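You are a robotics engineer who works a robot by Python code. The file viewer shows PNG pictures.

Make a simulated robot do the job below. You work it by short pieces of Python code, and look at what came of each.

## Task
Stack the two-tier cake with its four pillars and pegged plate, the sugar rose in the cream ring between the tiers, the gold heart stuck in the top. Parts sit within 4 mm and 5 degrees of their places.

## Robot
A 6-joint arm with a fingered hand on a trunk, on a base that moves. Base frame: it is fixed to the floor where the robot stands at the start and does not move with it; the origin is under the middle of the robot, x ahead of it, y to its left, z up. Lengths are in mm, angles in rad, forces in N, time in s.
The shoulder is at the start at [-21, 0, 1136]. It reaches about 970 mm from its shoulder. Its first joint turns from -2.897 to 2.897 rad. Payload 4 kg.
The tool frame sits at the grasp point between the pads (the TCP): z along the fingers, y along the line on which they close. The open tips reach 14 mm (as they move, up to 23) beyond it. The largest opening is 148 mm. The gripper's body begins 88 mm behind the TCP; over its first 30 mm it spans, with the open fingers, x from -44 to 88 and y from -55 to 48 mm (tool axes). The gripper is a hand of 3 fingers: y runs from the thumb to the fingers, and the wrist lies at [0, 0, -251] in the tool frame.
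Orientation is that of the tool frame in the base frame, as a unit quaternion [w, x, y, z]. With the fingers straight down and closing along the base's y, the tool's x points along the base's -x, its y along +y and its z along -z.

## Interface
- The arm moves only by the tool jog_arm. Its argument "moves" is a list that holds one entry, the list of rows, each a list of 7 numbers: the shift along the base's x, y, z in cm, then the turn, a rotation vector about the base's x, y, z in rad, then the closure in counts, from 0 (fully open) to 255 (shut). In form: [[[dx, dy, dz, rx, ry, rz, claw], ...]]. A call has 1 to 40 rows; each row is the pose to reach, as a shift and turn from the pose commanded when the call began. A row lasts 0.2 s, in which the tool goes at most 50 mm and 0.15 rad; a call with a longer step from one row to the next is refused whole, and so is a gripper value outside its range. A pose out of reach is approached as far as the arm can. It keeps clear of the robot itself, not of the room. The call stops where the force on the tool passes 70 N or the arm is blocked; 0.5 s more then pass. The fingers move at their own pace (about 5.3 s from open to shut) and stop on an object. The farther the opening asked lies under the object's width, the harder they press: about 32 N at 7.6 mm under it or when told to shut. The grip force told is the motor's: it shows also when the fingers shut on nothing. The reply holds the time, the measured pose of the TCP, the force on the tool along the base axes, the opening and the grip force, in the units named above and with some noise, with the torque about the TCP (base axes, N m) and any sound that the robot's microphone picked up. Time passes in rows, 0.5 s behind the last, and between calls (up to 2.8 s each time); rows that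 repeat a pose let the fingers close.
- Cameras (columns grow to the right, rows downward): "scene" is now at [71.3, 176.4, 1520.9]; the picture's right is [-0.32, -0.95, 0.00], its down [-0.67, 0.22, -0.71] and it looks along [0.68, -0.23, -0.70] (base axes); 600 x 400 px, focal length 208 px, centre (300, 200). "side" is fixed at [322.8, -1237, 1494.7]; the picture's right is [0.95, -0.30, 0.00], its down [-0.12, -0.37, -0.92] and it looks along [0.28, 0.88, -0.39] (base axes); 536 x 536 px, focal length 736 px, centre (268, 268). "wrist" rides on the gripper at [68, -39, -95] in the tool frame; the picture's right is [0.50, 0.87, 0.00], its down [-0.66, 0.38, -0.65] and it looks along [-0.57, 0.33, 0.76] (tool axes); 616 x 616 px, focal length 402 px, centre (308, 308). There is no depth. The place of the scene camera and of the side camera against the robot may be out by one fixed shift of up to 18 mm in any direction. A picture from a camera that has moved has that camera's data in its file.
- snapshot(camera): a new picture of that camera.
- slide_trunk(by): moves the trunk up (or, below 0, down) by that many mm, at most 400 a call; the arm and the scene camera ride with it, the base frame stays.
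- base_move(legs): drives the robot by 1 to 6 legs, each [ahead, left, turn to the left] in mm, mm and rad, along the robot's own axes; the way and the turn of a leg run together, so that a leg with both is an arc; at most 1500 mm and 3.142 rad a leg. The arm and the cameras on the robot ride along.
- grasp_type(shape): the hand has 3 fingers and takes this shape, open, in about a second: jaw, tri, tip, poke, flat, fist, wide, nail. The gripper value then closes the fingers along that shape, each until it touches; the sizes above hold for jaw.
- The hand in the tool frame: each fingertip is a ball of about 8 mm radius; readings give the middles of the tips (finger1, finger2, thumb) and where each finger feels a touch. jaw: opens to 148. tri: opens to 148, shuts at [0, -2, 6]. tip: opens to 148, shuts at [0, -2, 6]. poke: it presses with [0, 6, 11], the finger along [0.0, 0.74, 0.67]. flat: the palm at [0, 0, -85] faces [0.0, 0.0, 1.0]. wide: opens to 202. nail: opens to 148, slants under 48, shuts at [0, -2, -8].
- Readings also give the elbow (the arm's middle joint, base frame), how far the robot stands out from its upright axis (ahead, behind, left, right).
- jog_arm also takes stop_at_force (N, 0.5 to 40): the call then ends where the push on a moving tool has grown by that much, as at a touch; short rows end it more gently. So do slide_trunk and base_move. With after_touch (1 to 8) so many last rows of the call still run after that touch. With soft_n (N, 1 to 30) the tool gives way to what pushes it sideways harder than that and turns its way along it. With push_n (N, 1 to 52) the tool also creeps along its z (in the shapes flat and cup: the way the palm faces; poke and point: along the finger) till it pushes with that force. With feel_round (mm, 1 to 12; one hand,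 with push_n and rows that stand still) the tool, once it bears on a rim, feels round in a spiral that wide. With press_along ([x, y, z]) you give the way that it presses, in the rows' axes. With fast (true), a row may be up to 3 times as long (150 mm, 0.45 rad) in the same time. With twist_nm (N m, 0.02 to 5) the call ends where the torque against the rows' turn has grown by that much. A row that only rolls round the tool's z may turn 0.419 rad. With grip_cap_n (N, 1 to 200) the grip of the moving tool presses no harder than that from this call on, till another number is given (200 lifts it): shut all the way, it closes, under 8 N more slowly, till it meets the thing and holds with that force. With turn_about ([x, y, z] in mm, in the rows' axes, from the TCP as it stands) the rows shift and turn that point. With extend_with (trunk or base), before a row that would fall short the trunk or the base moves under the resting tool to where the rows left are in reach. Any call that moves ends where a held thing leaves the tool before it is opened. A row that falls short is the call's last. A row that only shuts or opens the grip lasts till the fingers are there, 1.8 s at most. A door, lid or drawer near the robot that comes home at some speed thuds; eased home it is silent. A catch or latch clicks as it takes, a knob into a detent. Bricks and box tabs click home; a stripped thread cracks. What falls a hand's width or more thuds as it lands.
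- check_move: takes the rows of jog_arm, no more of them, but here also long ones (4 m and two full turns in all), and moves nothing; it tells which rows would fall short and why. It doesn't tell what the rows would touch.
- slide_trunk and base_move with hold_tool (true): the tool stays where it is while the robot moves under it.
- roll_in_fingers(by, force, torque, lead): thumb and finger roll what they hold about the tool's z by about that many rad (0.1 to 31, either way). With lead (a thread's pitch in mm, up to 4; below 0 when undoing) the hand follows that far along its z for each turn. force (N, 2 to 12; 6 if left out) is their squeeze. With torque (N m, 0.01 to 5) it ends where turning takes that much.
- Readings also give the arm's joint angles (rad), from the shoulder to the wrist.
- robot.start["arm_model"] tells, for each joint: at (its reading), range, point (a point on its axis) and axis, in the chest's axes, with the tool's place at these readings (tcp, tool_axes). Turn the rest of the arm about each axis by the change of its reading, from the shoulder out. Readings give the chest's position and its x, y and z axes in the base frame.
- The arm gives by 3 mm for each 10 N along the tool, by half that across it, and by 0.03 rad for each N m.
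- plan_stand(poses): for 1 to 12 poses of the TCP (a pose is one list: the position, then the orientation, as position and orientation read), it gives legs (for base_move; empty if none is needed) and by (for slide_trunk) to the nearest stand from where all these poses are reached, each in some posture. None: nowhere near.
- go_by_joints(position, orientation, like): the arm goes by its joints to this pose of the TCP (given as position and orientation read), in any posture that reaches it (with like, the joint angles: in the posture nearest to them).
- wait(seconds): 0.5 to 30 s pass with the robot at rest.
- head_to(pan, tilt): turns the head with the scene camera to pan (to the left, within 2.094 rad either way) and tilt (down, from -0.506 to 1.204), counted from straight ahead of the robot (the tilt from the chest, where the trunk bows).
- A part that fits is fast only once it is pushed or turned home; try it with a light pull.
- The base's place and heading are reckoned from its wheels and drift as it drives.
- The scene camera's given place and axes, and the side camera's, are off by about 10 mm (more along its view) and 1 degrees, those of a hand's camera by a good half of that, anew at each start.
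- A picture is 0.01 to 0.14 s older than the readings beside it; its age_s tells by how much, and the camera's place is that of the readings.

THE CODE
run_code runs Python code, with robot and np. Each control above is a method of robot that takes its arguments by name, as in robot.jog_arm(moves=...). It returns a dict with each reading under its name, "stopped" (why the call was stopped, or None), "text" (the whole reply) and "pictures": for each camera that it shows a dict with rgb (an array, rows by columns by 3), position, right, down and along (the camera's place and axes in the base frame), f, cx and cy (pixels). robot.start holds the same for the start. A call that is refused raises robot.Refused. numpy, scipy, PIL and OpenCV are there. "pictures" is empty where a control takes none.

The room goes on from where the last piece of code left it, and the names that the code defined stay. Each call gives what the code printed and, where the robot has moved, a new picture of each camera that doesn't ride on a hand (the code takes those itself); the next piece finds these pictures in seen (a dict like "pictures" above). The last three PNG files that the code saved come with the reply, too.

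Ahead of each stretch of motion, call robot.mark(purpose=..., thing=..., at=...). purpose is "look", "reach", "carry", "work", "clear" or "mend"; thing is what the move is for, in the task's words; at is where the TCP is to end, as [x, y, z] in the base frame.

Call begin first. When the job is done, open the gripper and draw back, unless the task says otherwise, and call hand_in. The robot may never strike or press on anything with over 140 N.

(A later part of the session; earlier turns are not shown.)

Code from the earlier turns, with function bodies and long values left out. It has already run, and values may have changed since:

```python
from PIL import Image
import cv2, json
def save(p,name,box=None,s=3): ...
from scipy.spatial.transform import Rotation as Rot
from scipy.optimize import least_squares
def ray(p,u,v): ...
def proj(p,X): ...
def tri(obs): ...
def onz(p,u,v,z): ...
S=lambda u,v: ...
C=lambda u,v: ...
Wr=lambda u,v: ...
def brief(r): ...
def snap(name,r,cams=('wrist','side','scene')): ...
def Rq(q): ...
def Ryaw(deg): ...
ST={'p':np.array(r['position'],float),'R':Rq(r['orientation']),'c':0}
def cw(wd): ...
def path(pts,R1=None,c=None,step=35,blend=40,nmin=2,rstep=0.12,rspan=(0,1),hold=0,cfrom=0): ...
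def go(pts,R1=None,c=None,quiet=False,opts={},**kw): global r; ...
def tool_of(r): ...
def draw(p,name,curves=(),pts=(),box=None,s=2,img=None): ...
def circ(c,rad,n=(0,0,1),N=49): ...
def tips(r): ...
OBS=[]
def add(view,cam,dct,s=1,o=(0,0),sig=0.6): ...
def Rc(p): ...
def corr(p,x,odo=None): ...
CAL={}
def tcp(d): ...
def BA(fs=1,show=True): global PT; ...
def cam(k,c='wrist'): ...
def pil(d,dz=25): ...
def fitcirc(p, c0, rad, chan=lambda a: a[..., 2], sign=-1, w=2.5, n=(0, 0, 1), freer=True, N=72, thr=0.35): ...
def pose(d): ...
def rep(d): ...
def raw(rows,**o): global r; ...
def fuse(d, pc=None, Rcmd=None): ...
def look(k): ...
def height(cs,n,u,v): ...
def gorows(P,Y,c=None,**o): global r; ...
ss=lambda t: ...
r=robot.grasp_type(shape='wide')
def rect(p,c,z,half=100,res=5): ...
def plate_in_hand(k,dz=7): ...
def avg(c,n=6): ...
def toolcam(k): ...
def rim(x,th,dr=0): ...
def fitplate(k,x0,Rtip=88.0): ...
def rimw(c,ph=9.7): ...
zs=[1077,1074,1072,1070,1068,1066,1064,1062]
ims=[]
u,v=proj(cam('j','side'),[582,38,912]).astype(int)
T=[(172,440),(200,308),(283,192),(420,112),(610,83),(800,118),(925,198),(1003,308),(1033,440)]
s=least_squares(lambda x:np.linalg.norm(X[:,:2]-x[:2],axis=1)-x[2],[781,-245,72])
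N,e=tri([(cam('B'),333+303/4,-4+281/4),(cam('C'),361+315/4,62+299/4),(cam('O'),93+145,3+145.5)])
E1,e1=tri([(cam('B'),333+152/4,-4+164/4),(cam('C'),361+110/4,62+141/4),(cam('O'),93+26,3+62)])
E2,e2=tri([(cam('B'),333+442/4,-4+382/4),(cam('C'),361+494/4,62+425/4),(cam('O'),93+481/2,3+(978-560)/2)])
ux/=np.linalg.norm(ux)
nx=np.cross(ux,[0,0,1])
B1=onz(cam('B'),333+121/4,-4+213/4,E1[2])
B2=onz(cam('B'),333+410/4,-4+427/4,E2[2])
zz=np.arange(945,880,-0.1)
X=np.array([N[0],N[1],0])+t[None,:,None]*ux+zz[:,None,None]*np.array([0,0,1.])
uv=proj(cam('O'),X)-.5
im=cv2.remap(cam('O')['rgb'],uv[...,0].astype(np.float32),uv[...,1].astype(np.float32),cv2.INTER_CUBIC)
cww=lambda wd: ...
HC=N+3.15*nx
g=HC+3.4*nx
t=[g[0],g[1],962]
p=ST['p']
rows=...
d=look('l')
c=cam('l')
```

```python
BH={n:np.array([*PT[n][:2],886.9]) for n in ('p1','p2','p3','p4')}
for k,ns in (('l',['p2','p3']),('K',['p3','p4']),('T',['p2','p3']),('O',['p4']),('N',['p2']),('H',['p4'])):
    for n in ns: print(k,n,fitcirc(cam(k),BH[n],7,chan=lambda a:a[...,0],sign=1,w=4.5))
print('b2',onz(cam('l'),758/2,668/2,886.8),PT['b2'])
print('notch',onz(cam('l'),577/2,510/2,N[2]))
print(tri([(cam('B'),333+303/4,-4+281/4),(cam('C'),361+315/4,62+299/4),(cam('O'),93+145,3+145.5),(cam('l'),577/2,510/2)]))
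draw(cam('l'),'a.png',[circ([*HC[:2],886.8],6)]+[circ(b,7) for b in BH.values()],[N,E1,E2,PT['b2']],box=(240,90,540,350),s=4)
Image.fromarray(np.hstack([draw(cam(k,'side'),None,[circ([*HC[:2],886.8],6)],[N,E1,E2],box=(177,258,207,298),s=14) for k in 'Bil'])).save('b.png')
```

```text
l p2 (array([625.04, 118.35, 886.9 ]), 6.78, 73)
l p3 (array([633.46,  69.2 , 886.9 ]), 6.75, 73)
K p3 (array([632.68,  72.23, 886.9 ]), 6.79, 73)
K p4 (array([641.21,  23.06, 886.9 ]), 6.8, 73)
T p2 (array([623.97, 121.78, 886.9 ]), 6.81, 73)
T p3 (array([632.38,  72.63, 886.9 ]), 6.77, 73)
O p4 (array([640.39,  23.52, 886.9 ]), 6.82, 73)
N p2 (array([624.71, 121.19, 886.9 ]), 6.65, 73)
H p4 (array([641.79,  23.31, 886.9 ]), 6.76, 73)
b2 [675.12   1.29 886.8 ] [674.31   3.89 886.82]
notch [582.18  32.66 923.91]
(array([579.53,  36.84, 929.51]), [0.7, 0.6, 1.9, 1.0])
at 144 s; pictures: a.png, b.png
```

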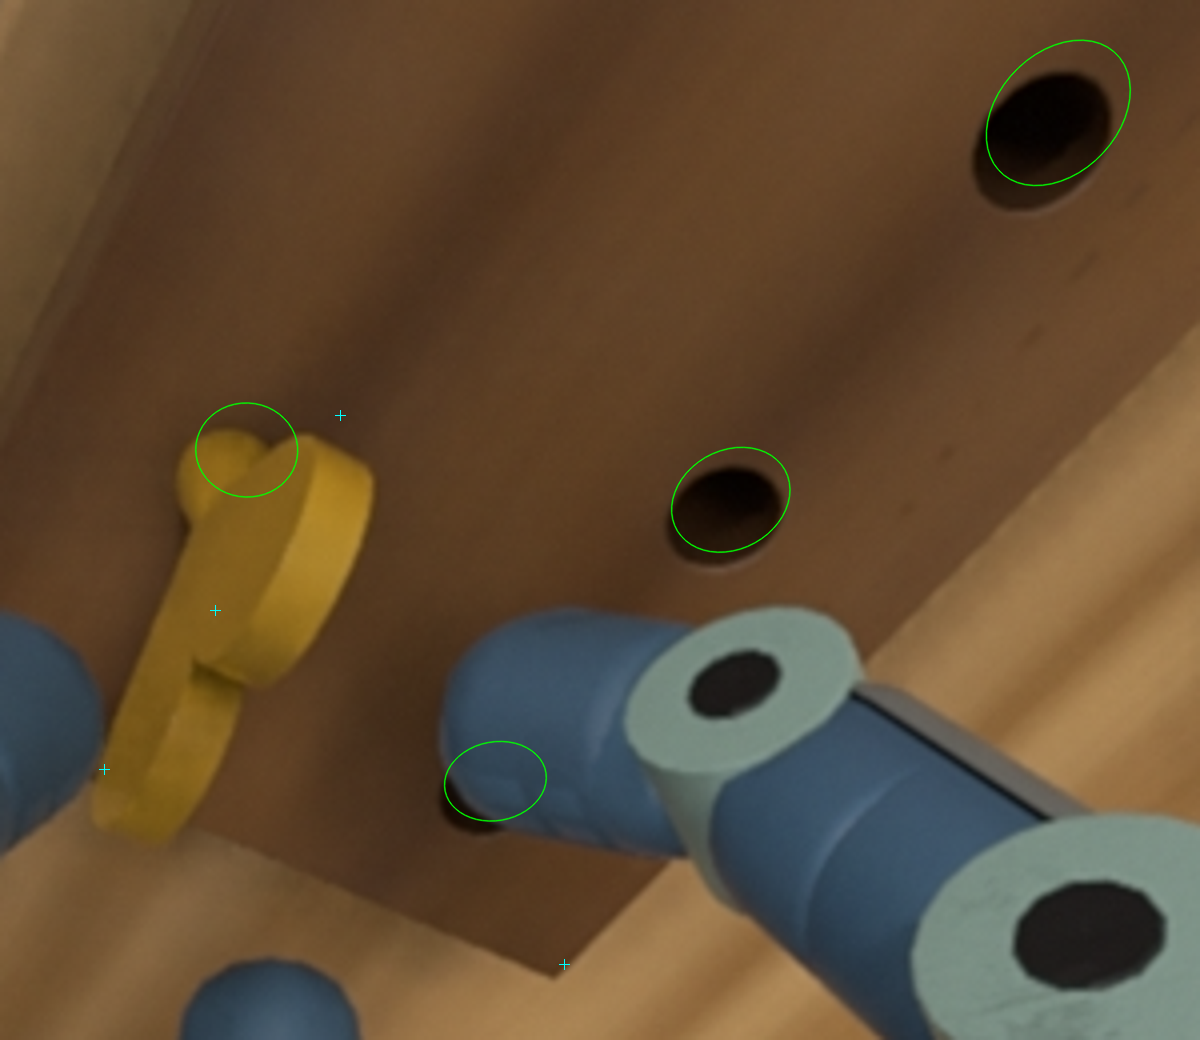

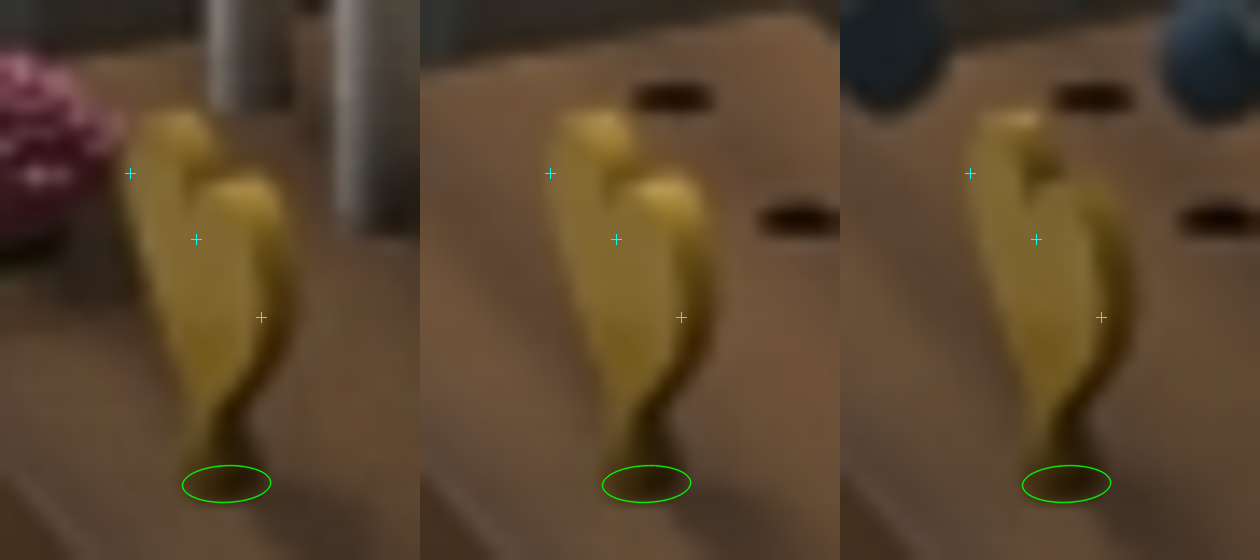

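```python
for k,ns in (('l',['p2','p3']),('K',['p3','p4']),('T',['p2','p3']),('O',['p4']),('N',['p2']),('H',['p4'])):
    for n in ns: add(k,'wrist',{'q'+n[1]:proj(cam(k),fitcirc(cam(k),BH[n],7,chan=lambda a:a[...,0],sign=1,w=4.5)[0])},sig=0.7)
add('l','wrist',dict(b2=(554,977),nt=(191,662)),4,(240,90),sig=0.7)
add('N','wrist',dict(b2=(260,774),b3=(888,264),bn=(5,489)),2,sig=0.8)
add('B','wrist',dict(nt=(333+303/4,-4+281/4)),sig=0.7);add('C','wrist',dict(nt=(361+315/4,62+299/4)),sig=0.7);add('O','wrist',dict(nt=(238,148.5)),sig=1.5)
add('B','side',dict(nt=(192,200)),14,(177,258),sig=0.6)
CAL0={k:v.copy() for k,v in CAL.items()}
# pose noise per view matters: floor the sigmas
OBS[:]=[o[:5]+(max(o[5],1.0) if o[1]=='wrist' else o[5],) for o in OBS]
BA(1)
c=cam('l'); N=onz(c,240+191/4,90+662/4,PT['nt'][2]); print('notch',N,'collar',onz(c,240+228/4,90+478/4,888))
Ea=onz(c,240+305/4,90+434/4,926); Eb=onz(c,240+373/4,90+470/4,926); print(Ea,Eb,(Eb-Ea)@nx)
```

```text
wrist [ -0.69  -6.14 -13.34 -13.22   3.05  -0.51  -0.36] [0.32 0.43 0.56 1.26 1.21 1.27 0.96]
side [  8.11   5.42  17.98  -5.15  -3.65 -11.77  -0.06] [2.86 2.72 2.59 2.19 2.2  1.9  1.  ]
scene [ 6.52 -6.34  3.74 -9.34  9.58  2.82 -0.06] [3.41 3.   1.9  3.91 4.58 2.86 1.  ]
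odo [-0.29 -1.19 -0.54] cost 51.814942101897486 122
b2 [673.6    1.88 887.36] [0.42 0.37 0.8 ]
b3 [531.92 179.55 886.66] [0.34 0.65 0.99]
bc [511.91 185.   850.83] [0.64 1.16 1.68]
bf [902.4  254.4  851.37] [1.54 2.19 1.93]
bn [566.42 -16.82 886.28] [0.45 0.54 0.77]
cf [558.27 240.93 909.56] [2.28 3.2  2.85]
cw [1165.36  346.45  909.39] [4.4  3.42 2.29]
e4 [ 826.58 -283.27 1127.3 ] [1.19 1.11 1.34]
h1 [ 815.3  -198.34  946.56] [0.51 0.58 1.06]
h2 [ 732.07 -212.59  946.78] [0.28 0.43 0.93]
h3 [ 746.45 -295.65  946.49] [0.27 0.45 1.08]
h4 [ 829.22 -281.25  946.51] [0.66 0.79 1.38]
nt [578.76  35.63 928.75] [0.29 0.31 0.82]
p1 [ 614.74  169.01 1010.8 ] [0.74 1.22 1.05]
p2 [ 623.51  119.61 1010.59] [0.78 0.74 1.  ]
p3 [ 631.53   69.48 1011.04] [0.5  0.63 0.8 ]
p4 [ 640.14   20.69 1010.8 ] [0.49 0.51 0.82]
q2 [623.78 119.67 886.83] [0.99 0.31 1.75]
q3 [631.86  70.24 887.55] [0.94 0.44 2.  ]
q4 [640.7   21.18 887.15] [0.81 0.35 1.42]
ra [549.87 114.71 908.61] [0.32 0.75 1.44]
rt [566.66 124.84 915.53] [0.32 0.85 1.46]
sm [ 746.31 -474.66  956.44] [1.12 1.67 1.61]
t1 [1194.62  271.35  907.53] [9.07 4.74 3.61]
  big ('B', 'wrist', '#2') [7.54 3.17]
  big ('N', 'wrist', 'b3') [-2.9  -0.27]
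  big ('O', 'wrist', 'nt') [-4.79  1.58]
notch [578.74  35.19 928.75] collar [581.81  35.98 888.  ]
[572.62  60.08 926.  ] [579.83  61.34 926.  ] 7.316904442041302
at 144 s; pictures: none, as the robot has not moved
```

```python
HC=np.array([582.1,36.0,928.75])
t=[586.2,36.9,926.5]
robot.mark(purpose='reach',thing='gold heart',at=t)
go([t],step=14)
d=look('m'); c=cam('m')
a=draw(c,'a.png',[circ([*HC[:2],887],6)],[PT['nt']],box=(170,170,450,430),s=4)
draw(cam('m','side'),'b.png',box=(150,220,240,310),s=9);
```

```text
4 rows; cmd [586.2  36.9 926.5]
{'stopped': None, 'clock': 144.8, 'position': [586.9, 36.3, 926.3], 'orientation': [0.0, 0.646, 0.763, -0.001], 'wrist_force': [0.3, -0.1, -0.6], 'wrist_torque': [0.0, -0.01, 0.04], 'width': 33.6, 'gripper_force': 0.1, 'fingertips': [[22.1, 13.8, 5.6], [-20.7, 12.0, 5.8], [0.5, -24.7, 6.1]], 'joint angles': [-0.483, 0.281, 0.0, 2.281, -0.126, 0.475, 0.424]}
  > joints allow a turn about the tool's z of: [2.618, -3.316]
pose [586.65  36.03 926.3 ] err [ 0.45 -0.87 -0.2 ] [-0.05 -0.01  0.18]
at 145 s; pictures: scene, side, a.png, b.png
```

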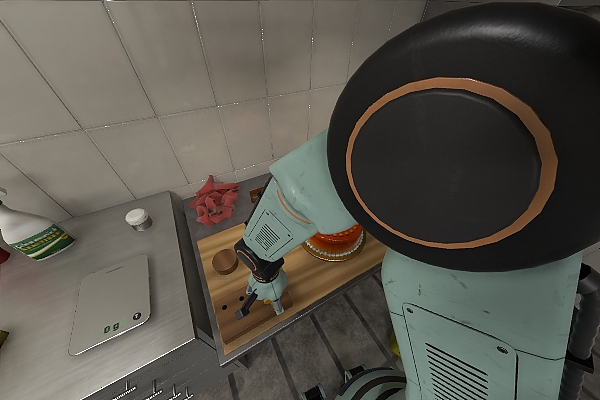

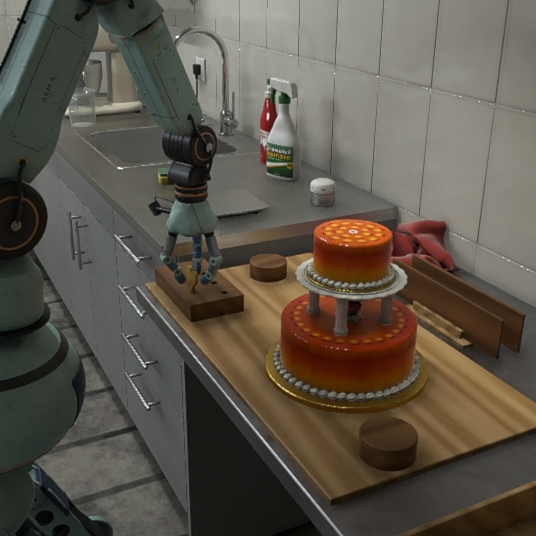

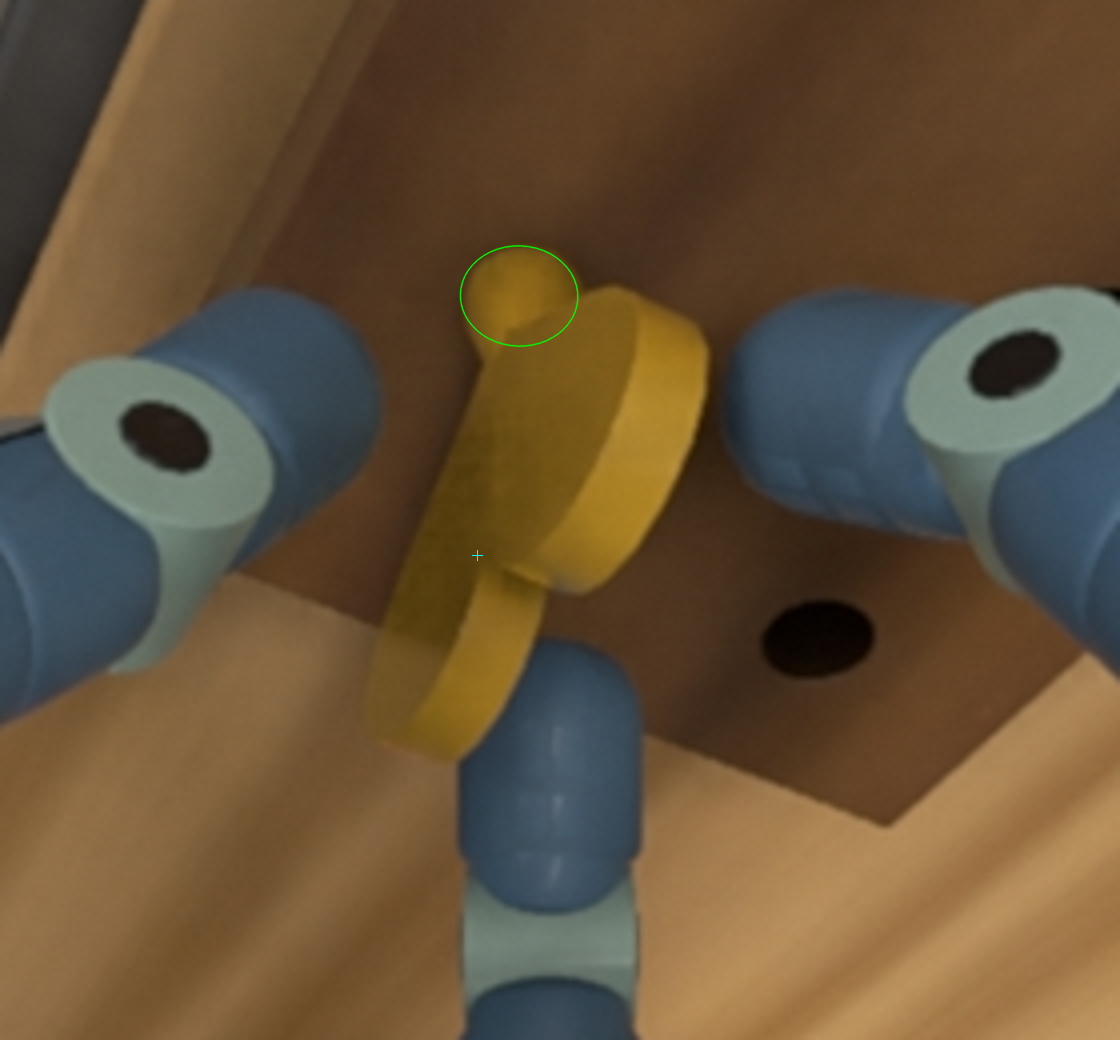

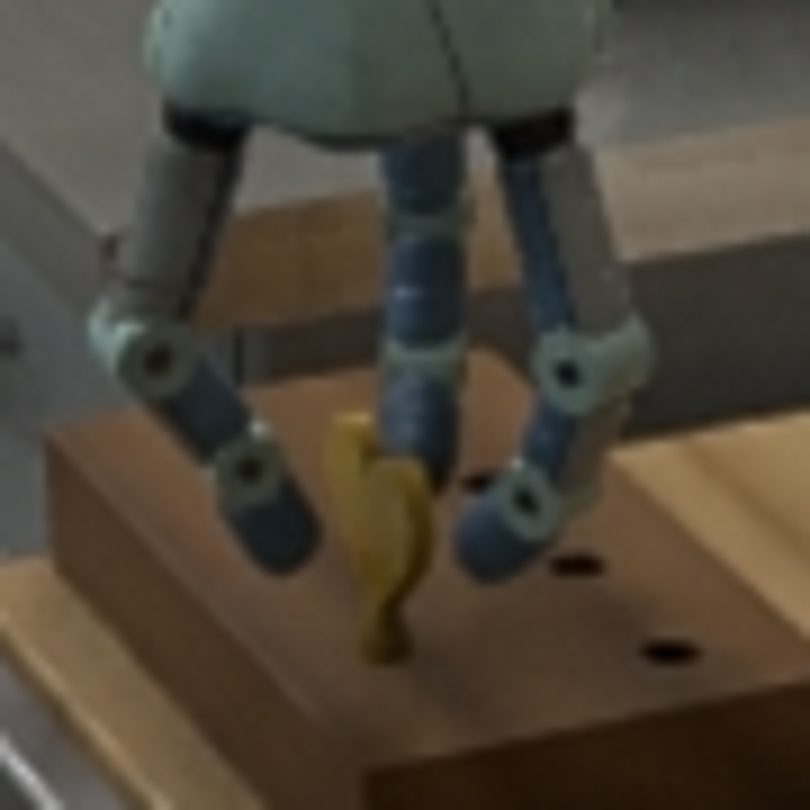

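```python
raw([[-0.8,0,0,255],[-0.8,0,0,255]],grip_cap_n=12); brief(r)
d=look('n'); c=cam('n')
a=draw(c,'a.png',[circ([*HC[:2],887],6)],[PT['nt']],box=(170,170,450,430),s=4)
draw(cam('n','side'),'b.png',box=(150,220,240,310),s=9);
```

```text
{'stopped': None, 'clock': 146.8, 'position': [584.5, 36.8, 927.4], 'orientation': [0.0, 0.646, 0.763, -0.001], 'wrist_force': [-0.1, 0.3, -0.1], 'wrist_torque': [0.01, 0.0, -0.02], 'width': 5.2, 'gripper_force': 11.7, 'fingertips': [[6.0, 5.6, 4.5], [-6.6, 6.3, 4.0], [-0.2, -11.6, 6.0]], 'joint angles': [-0.487, 0.279, 0.0, 2.285, -0.126, 0.473, 0.428]}
  > touch: [[3.9, 2.1, 5.2], [-4.3, 2.3, 4.6], [0.6, -5.5, 6.2]]
  > joints allow a turn about the tool's z of: [2.618, -3.316]
pose [583.92  36.49 926.36] err [-1.48 -0.41 -0.14] [-0.1   0.03  0.17]
at 147 s; pictures: scene, side, a.png, b.png
```

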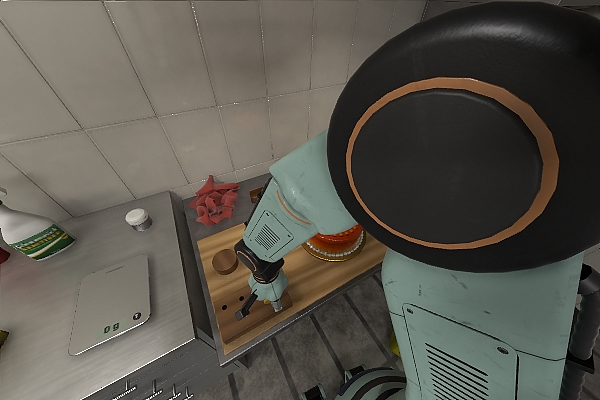

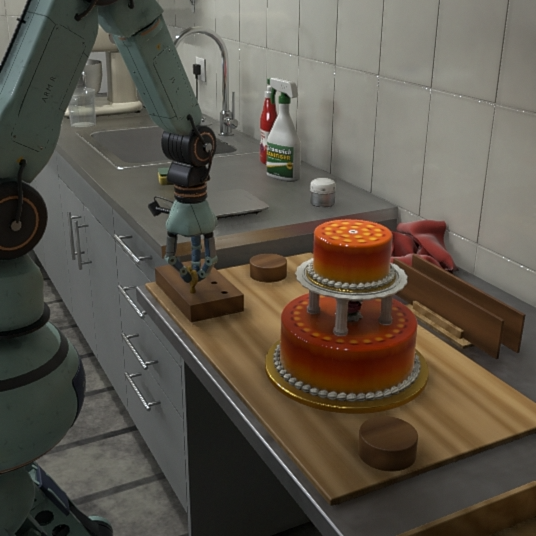

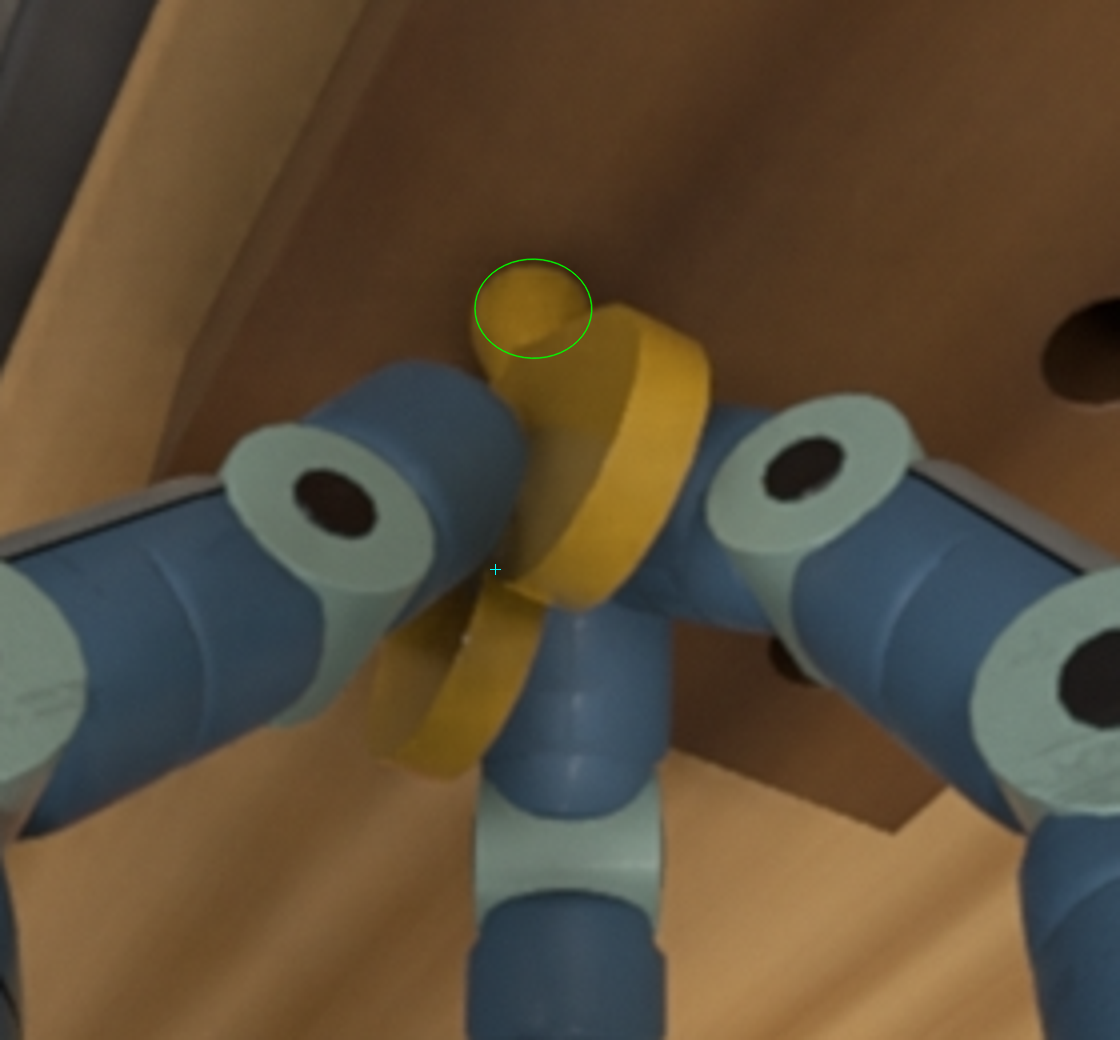

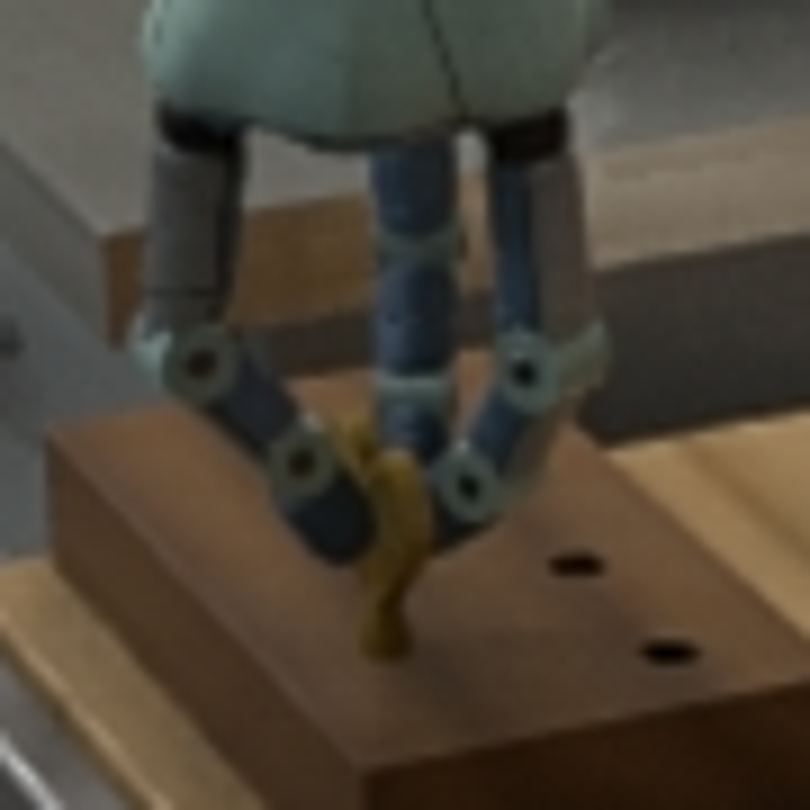

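```python
cs=cam('l','side'); ck=cam('k')
h1=fitcirc(cs,[780,-248,1093],7.2,w=3)[0]; h2=fitcirc(ck,[780,-248,1093],7,w=3)[0]
TH,e=tri([(cs,*proj(cs,h1)),(ck,*proj(ck,h2))]); CC=np.mean([PT[k] for k in ('h1','h2','h3','h4')],0); print(h1,h2,TH,e,CC)
g=np.array([*(TH[:2]+CC[:2])/2,0])+2.3*nx
t=[g[0],g[1],1178]; p=ST['p']
robot.mark(purpose='carry',thing='gold heart',at=[t[0],t[1],1131])
wp=[[p[0],p[1],1040],[650,-50,1195],[t[0],t[1],1200],t]
print(robot.check_move(moves=[path(wp,step=30,blend=60)[0]])['text'])
go(wp,step=30,blend=60)
d=look('o'); c=cam('o'); d['side']['rgb']=avg('side'); p,R=tcp(d)
ax=[np.array([p+R.apply([0,-2.3,z]) for z in (0,85)])]
a=draw(c,'a.png',[circ(TH,7)],box=(200,130,420,400),s=4.5)
draw(cam('o','side'),'b.png',box=(320,160,390,245),s=13);
```

```text
[ 779.86 -246.86 1093.  ] [ 779.05 -247.66 1093.  ] [ 779.32 -247.62 1093.11] [0.3, 0.3] [ 780.76 -246.96  946.58]
every row is in reach
fingertips at the last pose, as now bent (base frame): [[787.0, -240.0, 1173.0], [788.0, -252.0, 1174.0], [771.0, -249.0, 1172.0]]
27 rows; cmd [ 782.31 -246.91 1178.  ]
{'stopped': None, 'clock': 152.5, 'position': [781.4, -246.6, 1178.5], 'orientation': [0.0, 0.646, 0.763, -0.001], 'wrist_force': [0.1, 0.3, -0.6], 'wrist_torque': [0.0, 0.01, 0.02], 'width': 5.9, 'gripper_force': 11.7, 'fingertips': [[5.7, 5.1, 4.9], [-6.0, 5.6, 3.9], [-0.2, -11.6, 6.0]], 'joint angles': [0.232, 0.311, 0.0, 1.344, 0.028, 1.37, -0.403]}
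  > touch: [[2.9, 2.2, 4.8], [-2.1, 2.0, 5.0], [-0.4, -5.5, 5.5]]
  > joints allow a turn about the tool's z of: [3.316, -2.618]
pose [ 781.09 -246.83 1178.26] err [-1.22  0.09  0.26] [-0.11 -0.01  0.22]
at 152 s; pictures: scene, side, a.png, b.png
```

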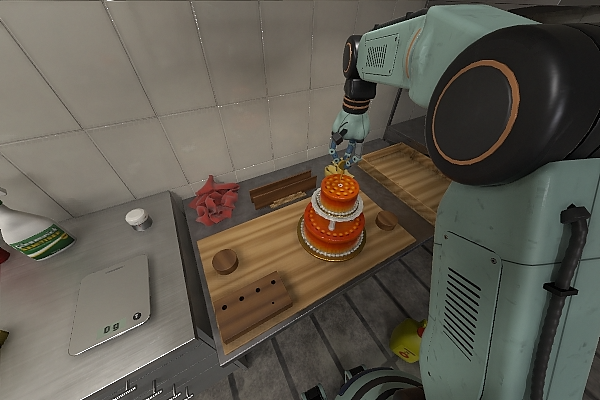

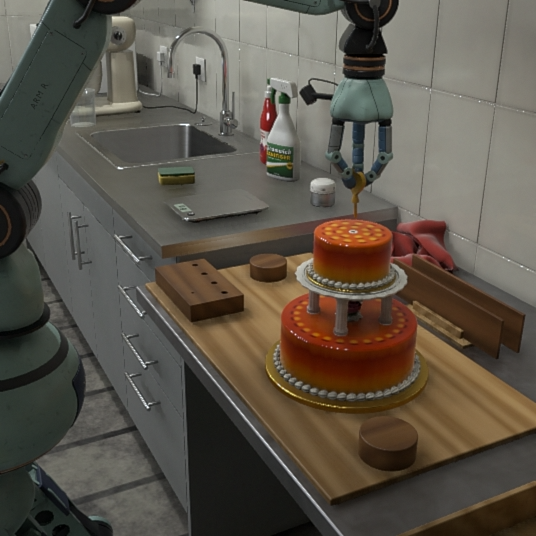

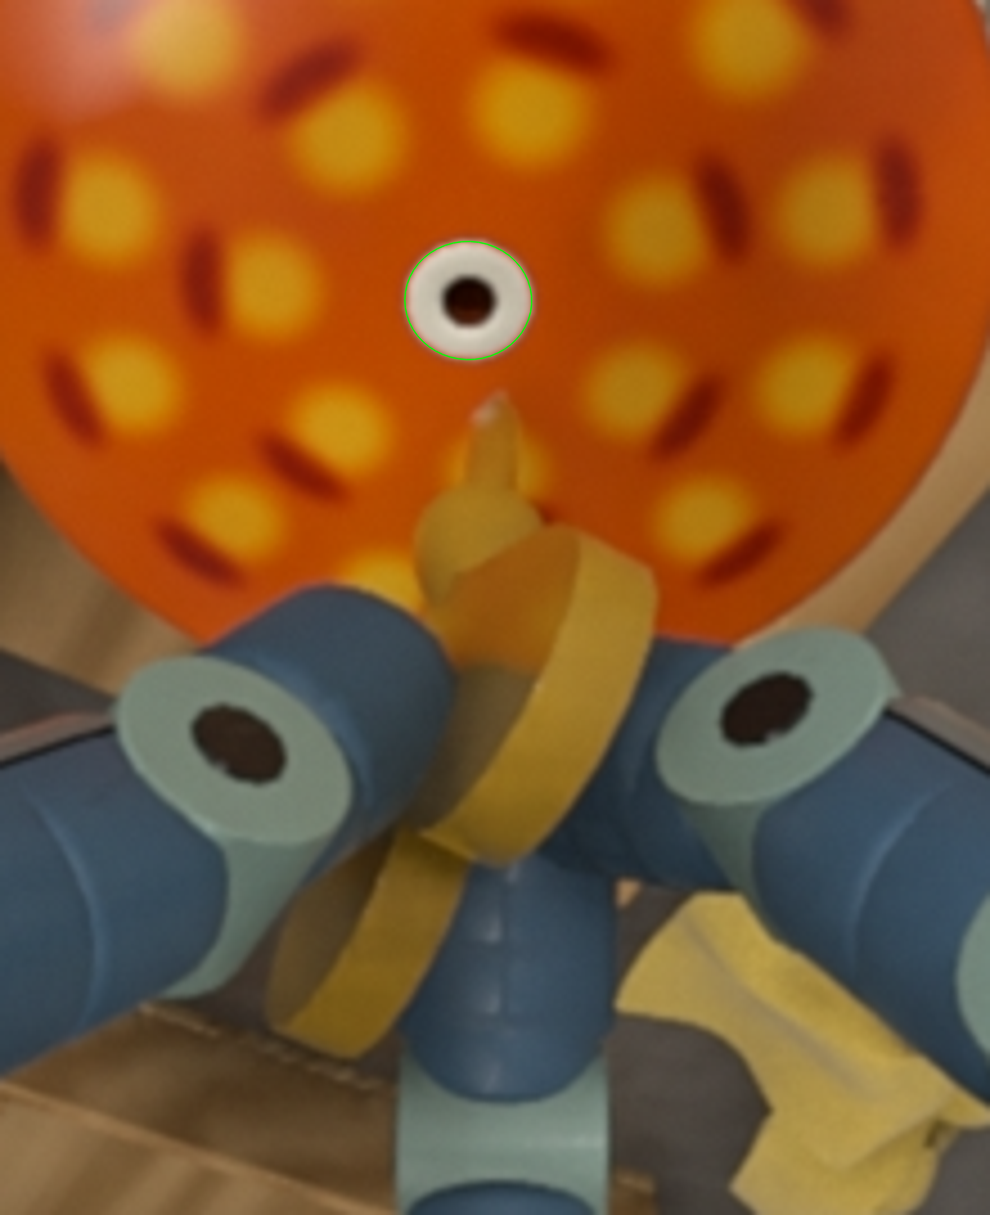

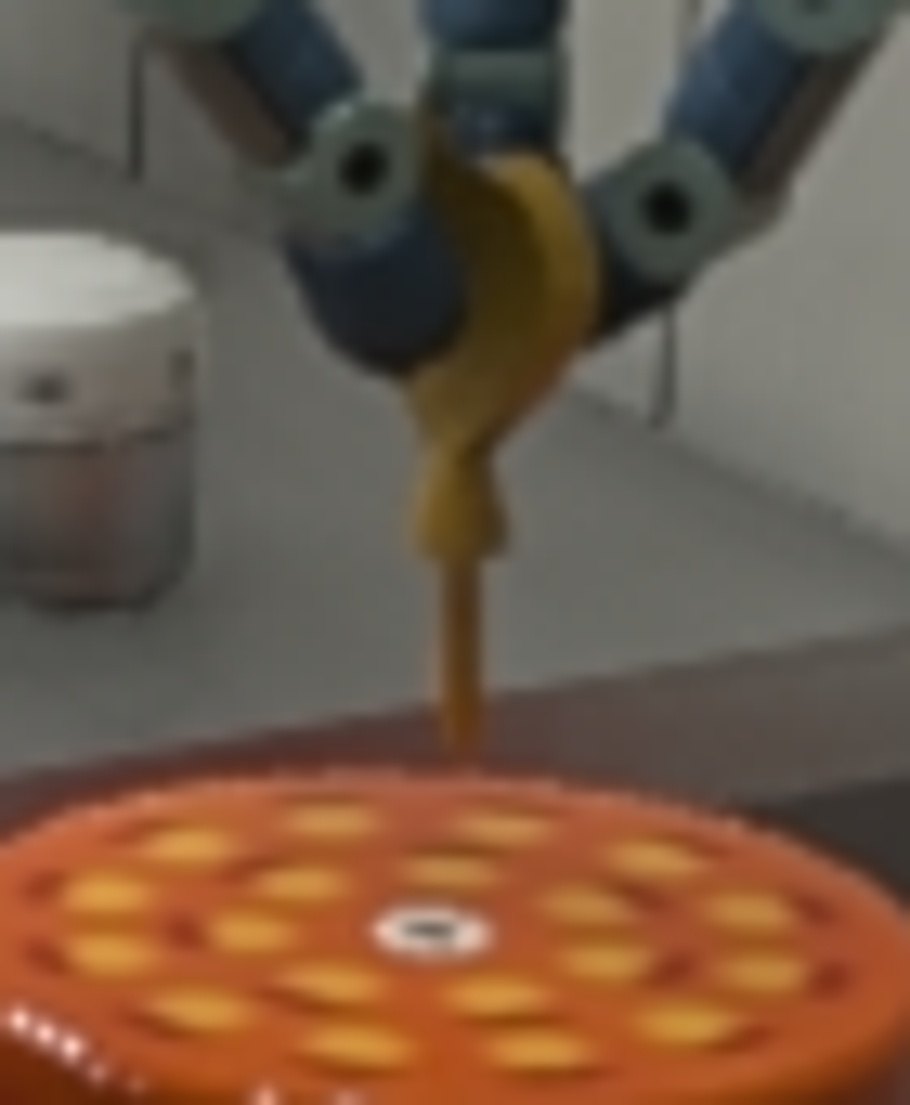

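```python
d['wrist']['rgb']=avg('wrist'); d['scene']['rgb']=avg('scene'); c=cam('o'); cs=cam('o','side')
hw=proj(c,fitcirc(c,TH,7,w=3)[0]); hs=proj(cs,fitcirc(cs,TH,7.2,w=3)[0])
Hh,e=tri([(c,*hw),(cs,*hs)]); print('hole',Hh,e)
tip,e=tri([(c,200+498/4.5,130+390/4.5),(cs,320+465/13,160+766/13)]); print('tip',tip,e)
col,e=tri([(c,200+481/4.5,130+540/4.5),(cs,320+460/13,160+545/13)]); print('collar',col,e)
nt=onz(c,200+398/4.5,130+830/4.5,p[2]+2.9); print('notch mid',nt+3.5*nx,'tcp',p)
draw(c,'a.png',[np.array([tip,col,nt+3.5*nx]),circ(col,6)],[tip,Hh],box=(270,175,360,330),s=8)
draw(cs,'b.png',[np.array([tip,col,nt+3.5*nx]),np.array([Hh,Hh+[0,0,90]])],[tip,Hh],box=(335,160,380,240),s=14)
draw(cam('o','scene'),'c.png',[],[tip,Hh],box=(315,140,375,200),s=14);
```

```text
hole [ 779.44 -247.54 1093.23] [0.1, 0.1]
tip [ 782.63 -246.11 1112.25] [0.7, 0.7]
collar [ 780.59 -246.83 1140.16] [0.1, 0.1]
notch mid [ 778.2  -248.73 1181.07] tcp [ 781.5  -246.86 1178.17]
at 152 s; pictures: a.png, b.png, c.png
```

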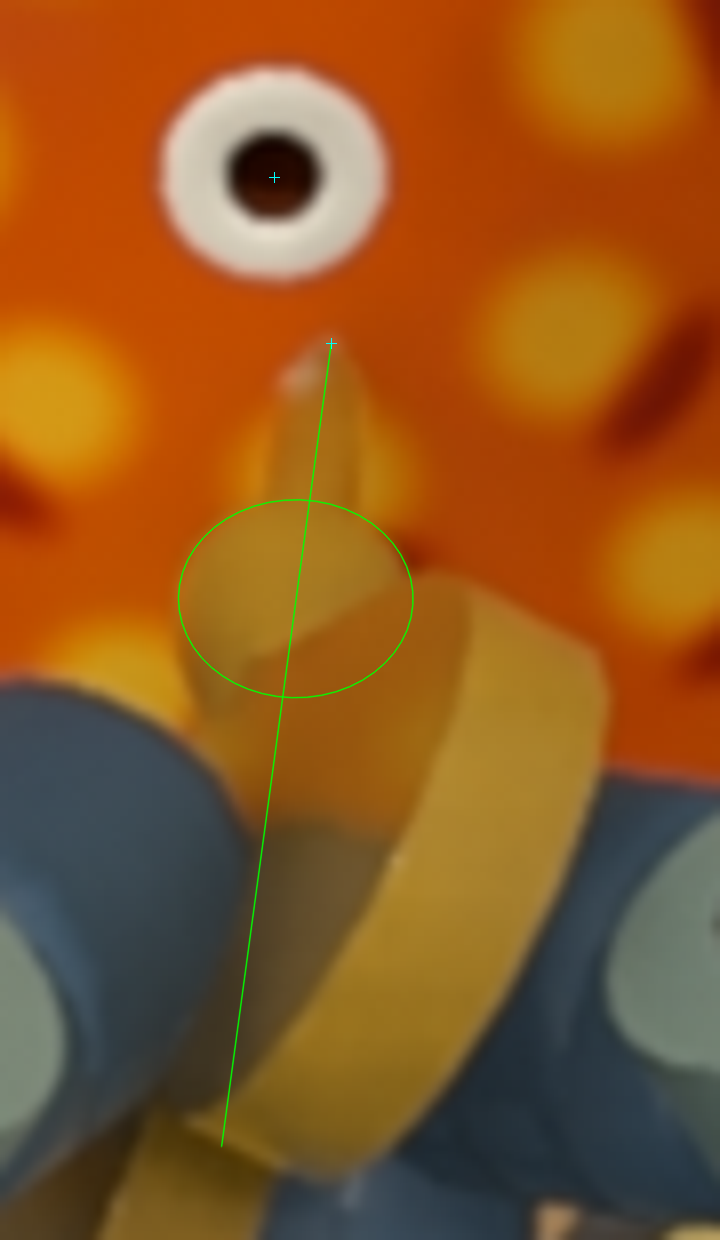

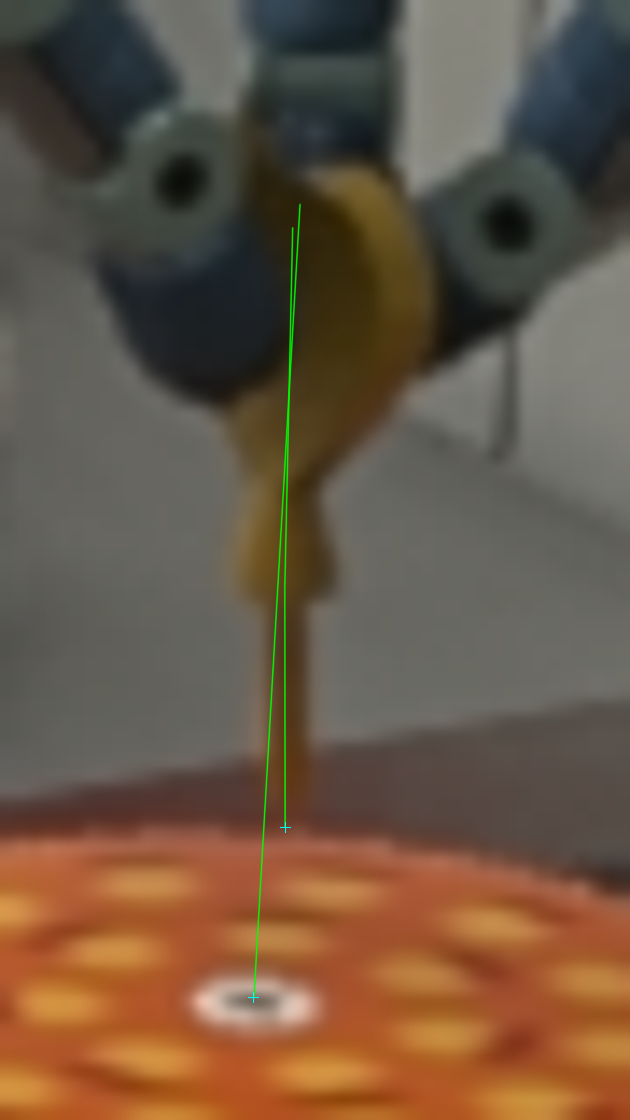

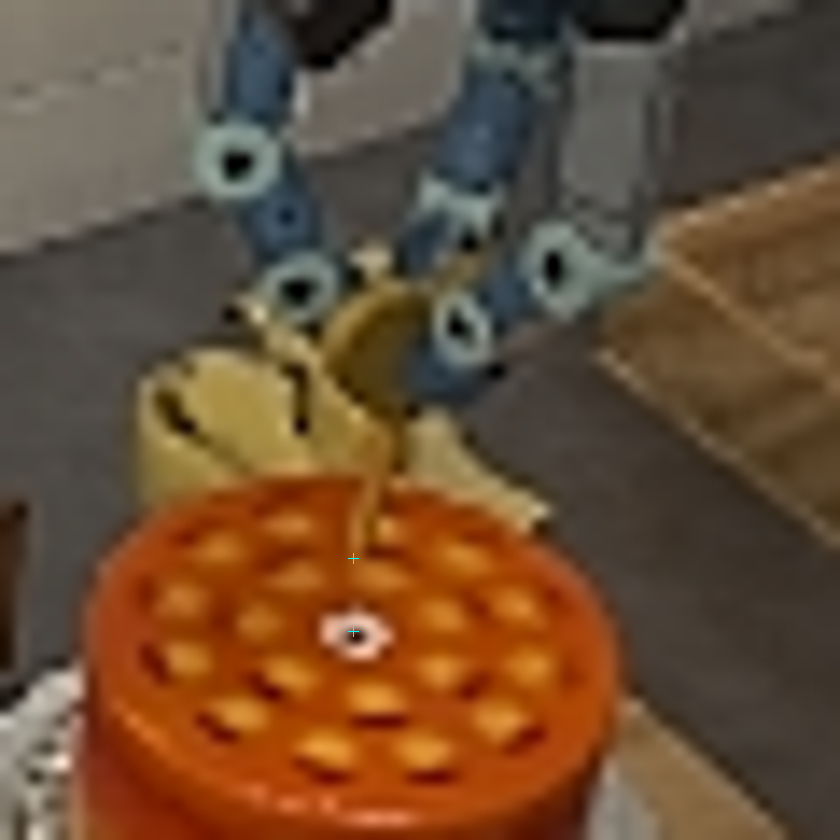

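```python
dv=np.array([4.4,1.4,-68.8]); dv/=np.linalg.norm(dv); axv=np.cross(dv,[0,0,-1]); Rk=Rot.from_rotvec(axv/np.linalg.norm(axv)*np.arcsin(np.linalg.norm(axv)))
tip0=np.array([782.6,-246.4,1112.3]); TIP_T=R.inv().apply(tip0-p); COL_T=R.inv().apply(col-p)
t=Hh+[0,0,5]+Rk.apply(p-tip0)+[0.3,0,0]
R2=Rk*ST['R']
go([t],R2,nmin=5)
d=look('p'); d['side']['rgb']=avg('side'); d['wrist']['rgb']=avg('wrist'); c=cam('p'); cs=cam('p','side'); p,R=tcp(d)
hw=proj(c,fitcirc(c,TH,7,w=2)[0]); Hp=onz(c,*hw,Hh[2]); tp=p+R.apply(TIP_T); cl=p+R.apply(COL_T); print('hole',Hp,'tip',tp,'collar',cl)
draw(c,'a.png',[np.array([Hp,Hp+[0,0,40]])],[tp,Hp],box=(270,195,350,300),s=9)
draw(cs,'b.png',[],[Hh+[0,0,5],Hh+[0,0,33]],box=(335,170,380,240),s=14);
```

```text
5 rows; cmd [ 782.84 -246.65 1164.03]
{'stopped': None, 'clock': 153.7, 'position': [782.5, -246.9, 1164.0], 'orientation': [-0.019, 0.646, 0.762, -0.03], 'wrist_force': [0.1, 1.0, -0.4], 'wrist_torque': [0.01, -0.02, -0.01], 'width': 5.9, 'gripper_force': 11.8, 'fingertips': [[5.7, 5.1, 4.9], [-6.0, 5.6, 3.9], [-0.2, -11.6, 6.0]], 'joint angles': [0.211, 0.36, 0.0, 1.307, -0.01, 1.415, -0.377]}
  > touch: [[2.0, 2.4, 5.5], [-2.8, 1.7, 4.8], [-0.6, -6.1, 7.0]]
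  > joints allow a turn about the tool's z of: [3.316, -2.618]
pose [ 781.84 -246.21 1163.45] err [-1.    0.44 -0.58] [-0.11  0.16  0.18]
hole [ 779.42 -247.21 1093.23] tip [ 778.95 -247.25 1097.85] collar [ 778.77 -247.11 1125.78]
at 154 s; pictures: scene, side, a.png, b.png
```

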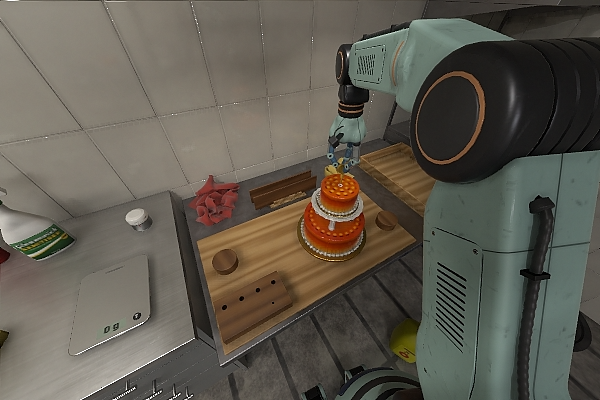

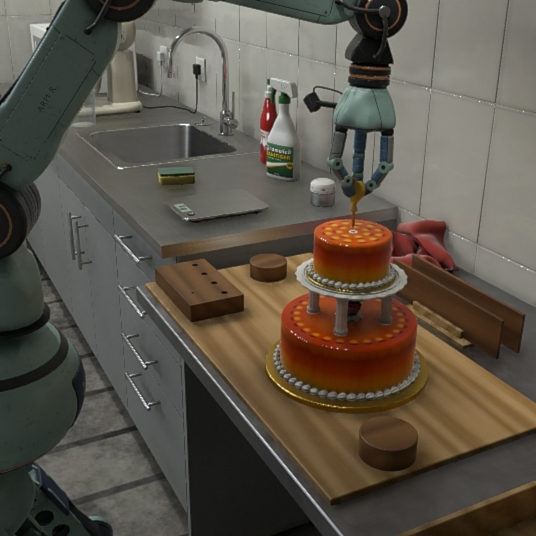

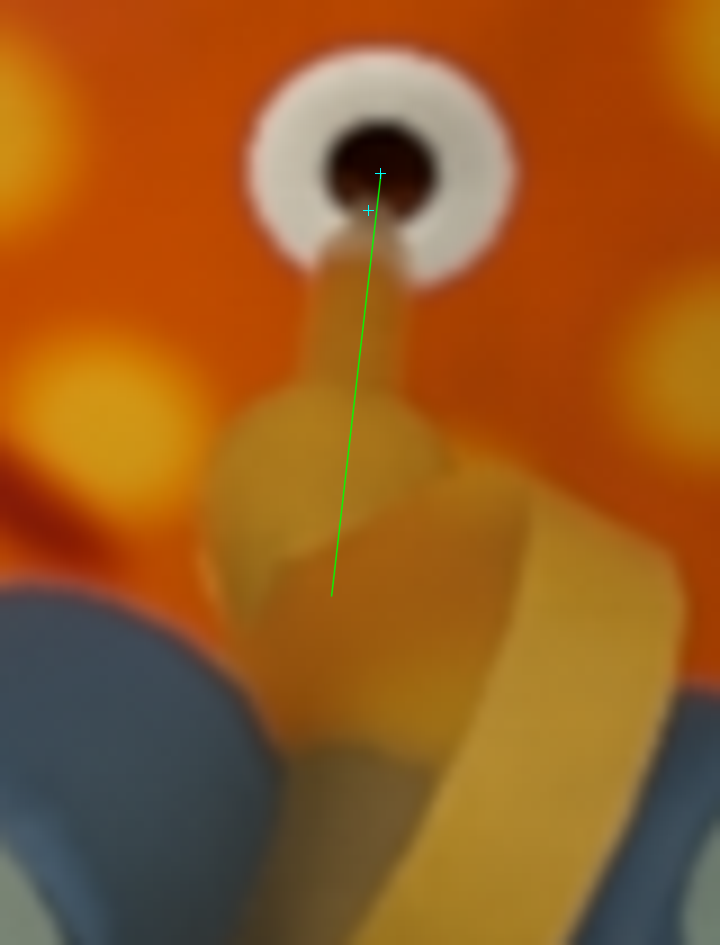

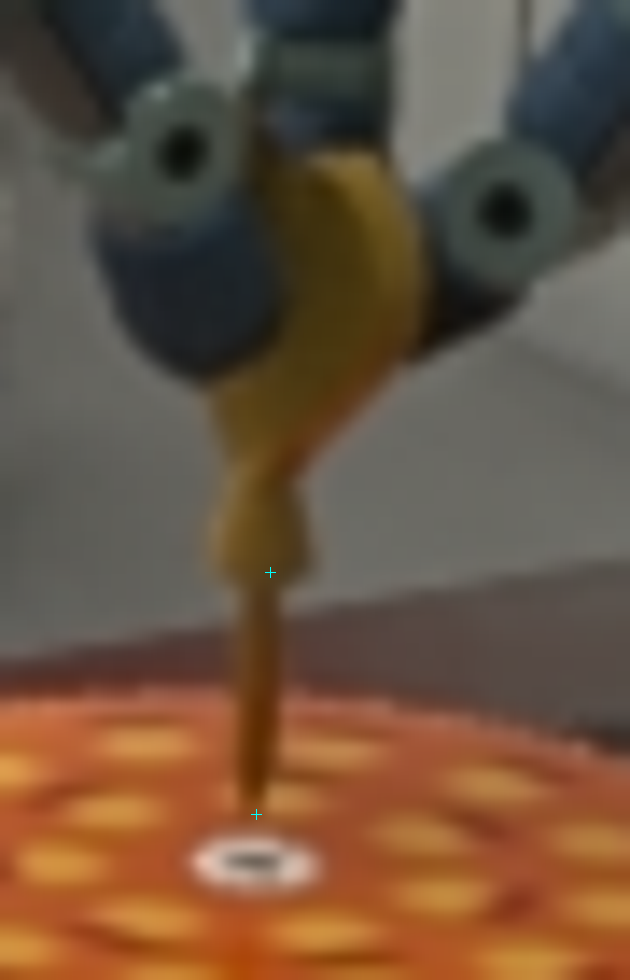

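```python
p=ST['p'].copy(); zs=[1161,1157,1152,1147,1142,1138,1135,1133,1131,1129,1127,1125.5]
robot.mark(purpose='work',thing='gold heart',at=[p[0],p[1],1131])
gorows([[p[0]+0.3,p[1],z] for z in zs],[R2]*len(zs),stop_at_force=6)
d=snap('q',r); rep(d); fuse(d); d['side']['rgb']=avg('side')
draw(cam('q'),'a.png',box=(220,195,400,380),s=5)
draw(cam('q','side'),'b.png',[],[Hh,Hh+[0,0,41]],box=(325,180,385,245),s=14);
```

```text
{'stopped': "stopped in row 12: the force on the tool changed by as much as was asked; the commanded pose now lies on the row's line, as far along as the tool got", 'clock': 156.8, 'position': [783.6, -247.2, 1129.7], 'orientation': [-0.018, 0.646, 0.762, -0.03], 'wrist_force': [0.1, -0.4, 1.3], 'wrist_torque': [0.0, -0.01, 0.03], 'width': 5.9, 'gripper_force': 12.5, 'fingertips': [[5.7, 5.1, 4.9], [-6.0, 5.6, 3.9], [-0.2, -11.6, 6.0]], 'joint angles': [0.211, 0.375, 0.0, 1.381, -0.01, 1.325, -0.377]}
  > touch: [[2.6, 1.9, 5.1], [-3.4, 2.2, 4.6], [0.3, -6.0, 6.6]]
  > joints allow a turn about the tool's z of: [3.316, -2.618]
  > stopped in row 12: the force on the tool changed by as much as was asked; the commanded pose now lies on the row's line, as far along as the tool got
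pose [ 782.7  -247.16 1129.41] err [-0.9   0.04 -0.29] [-0.14  0.16  0.16]
at 157 s; pictures: scene, side, a.png, b.png
```

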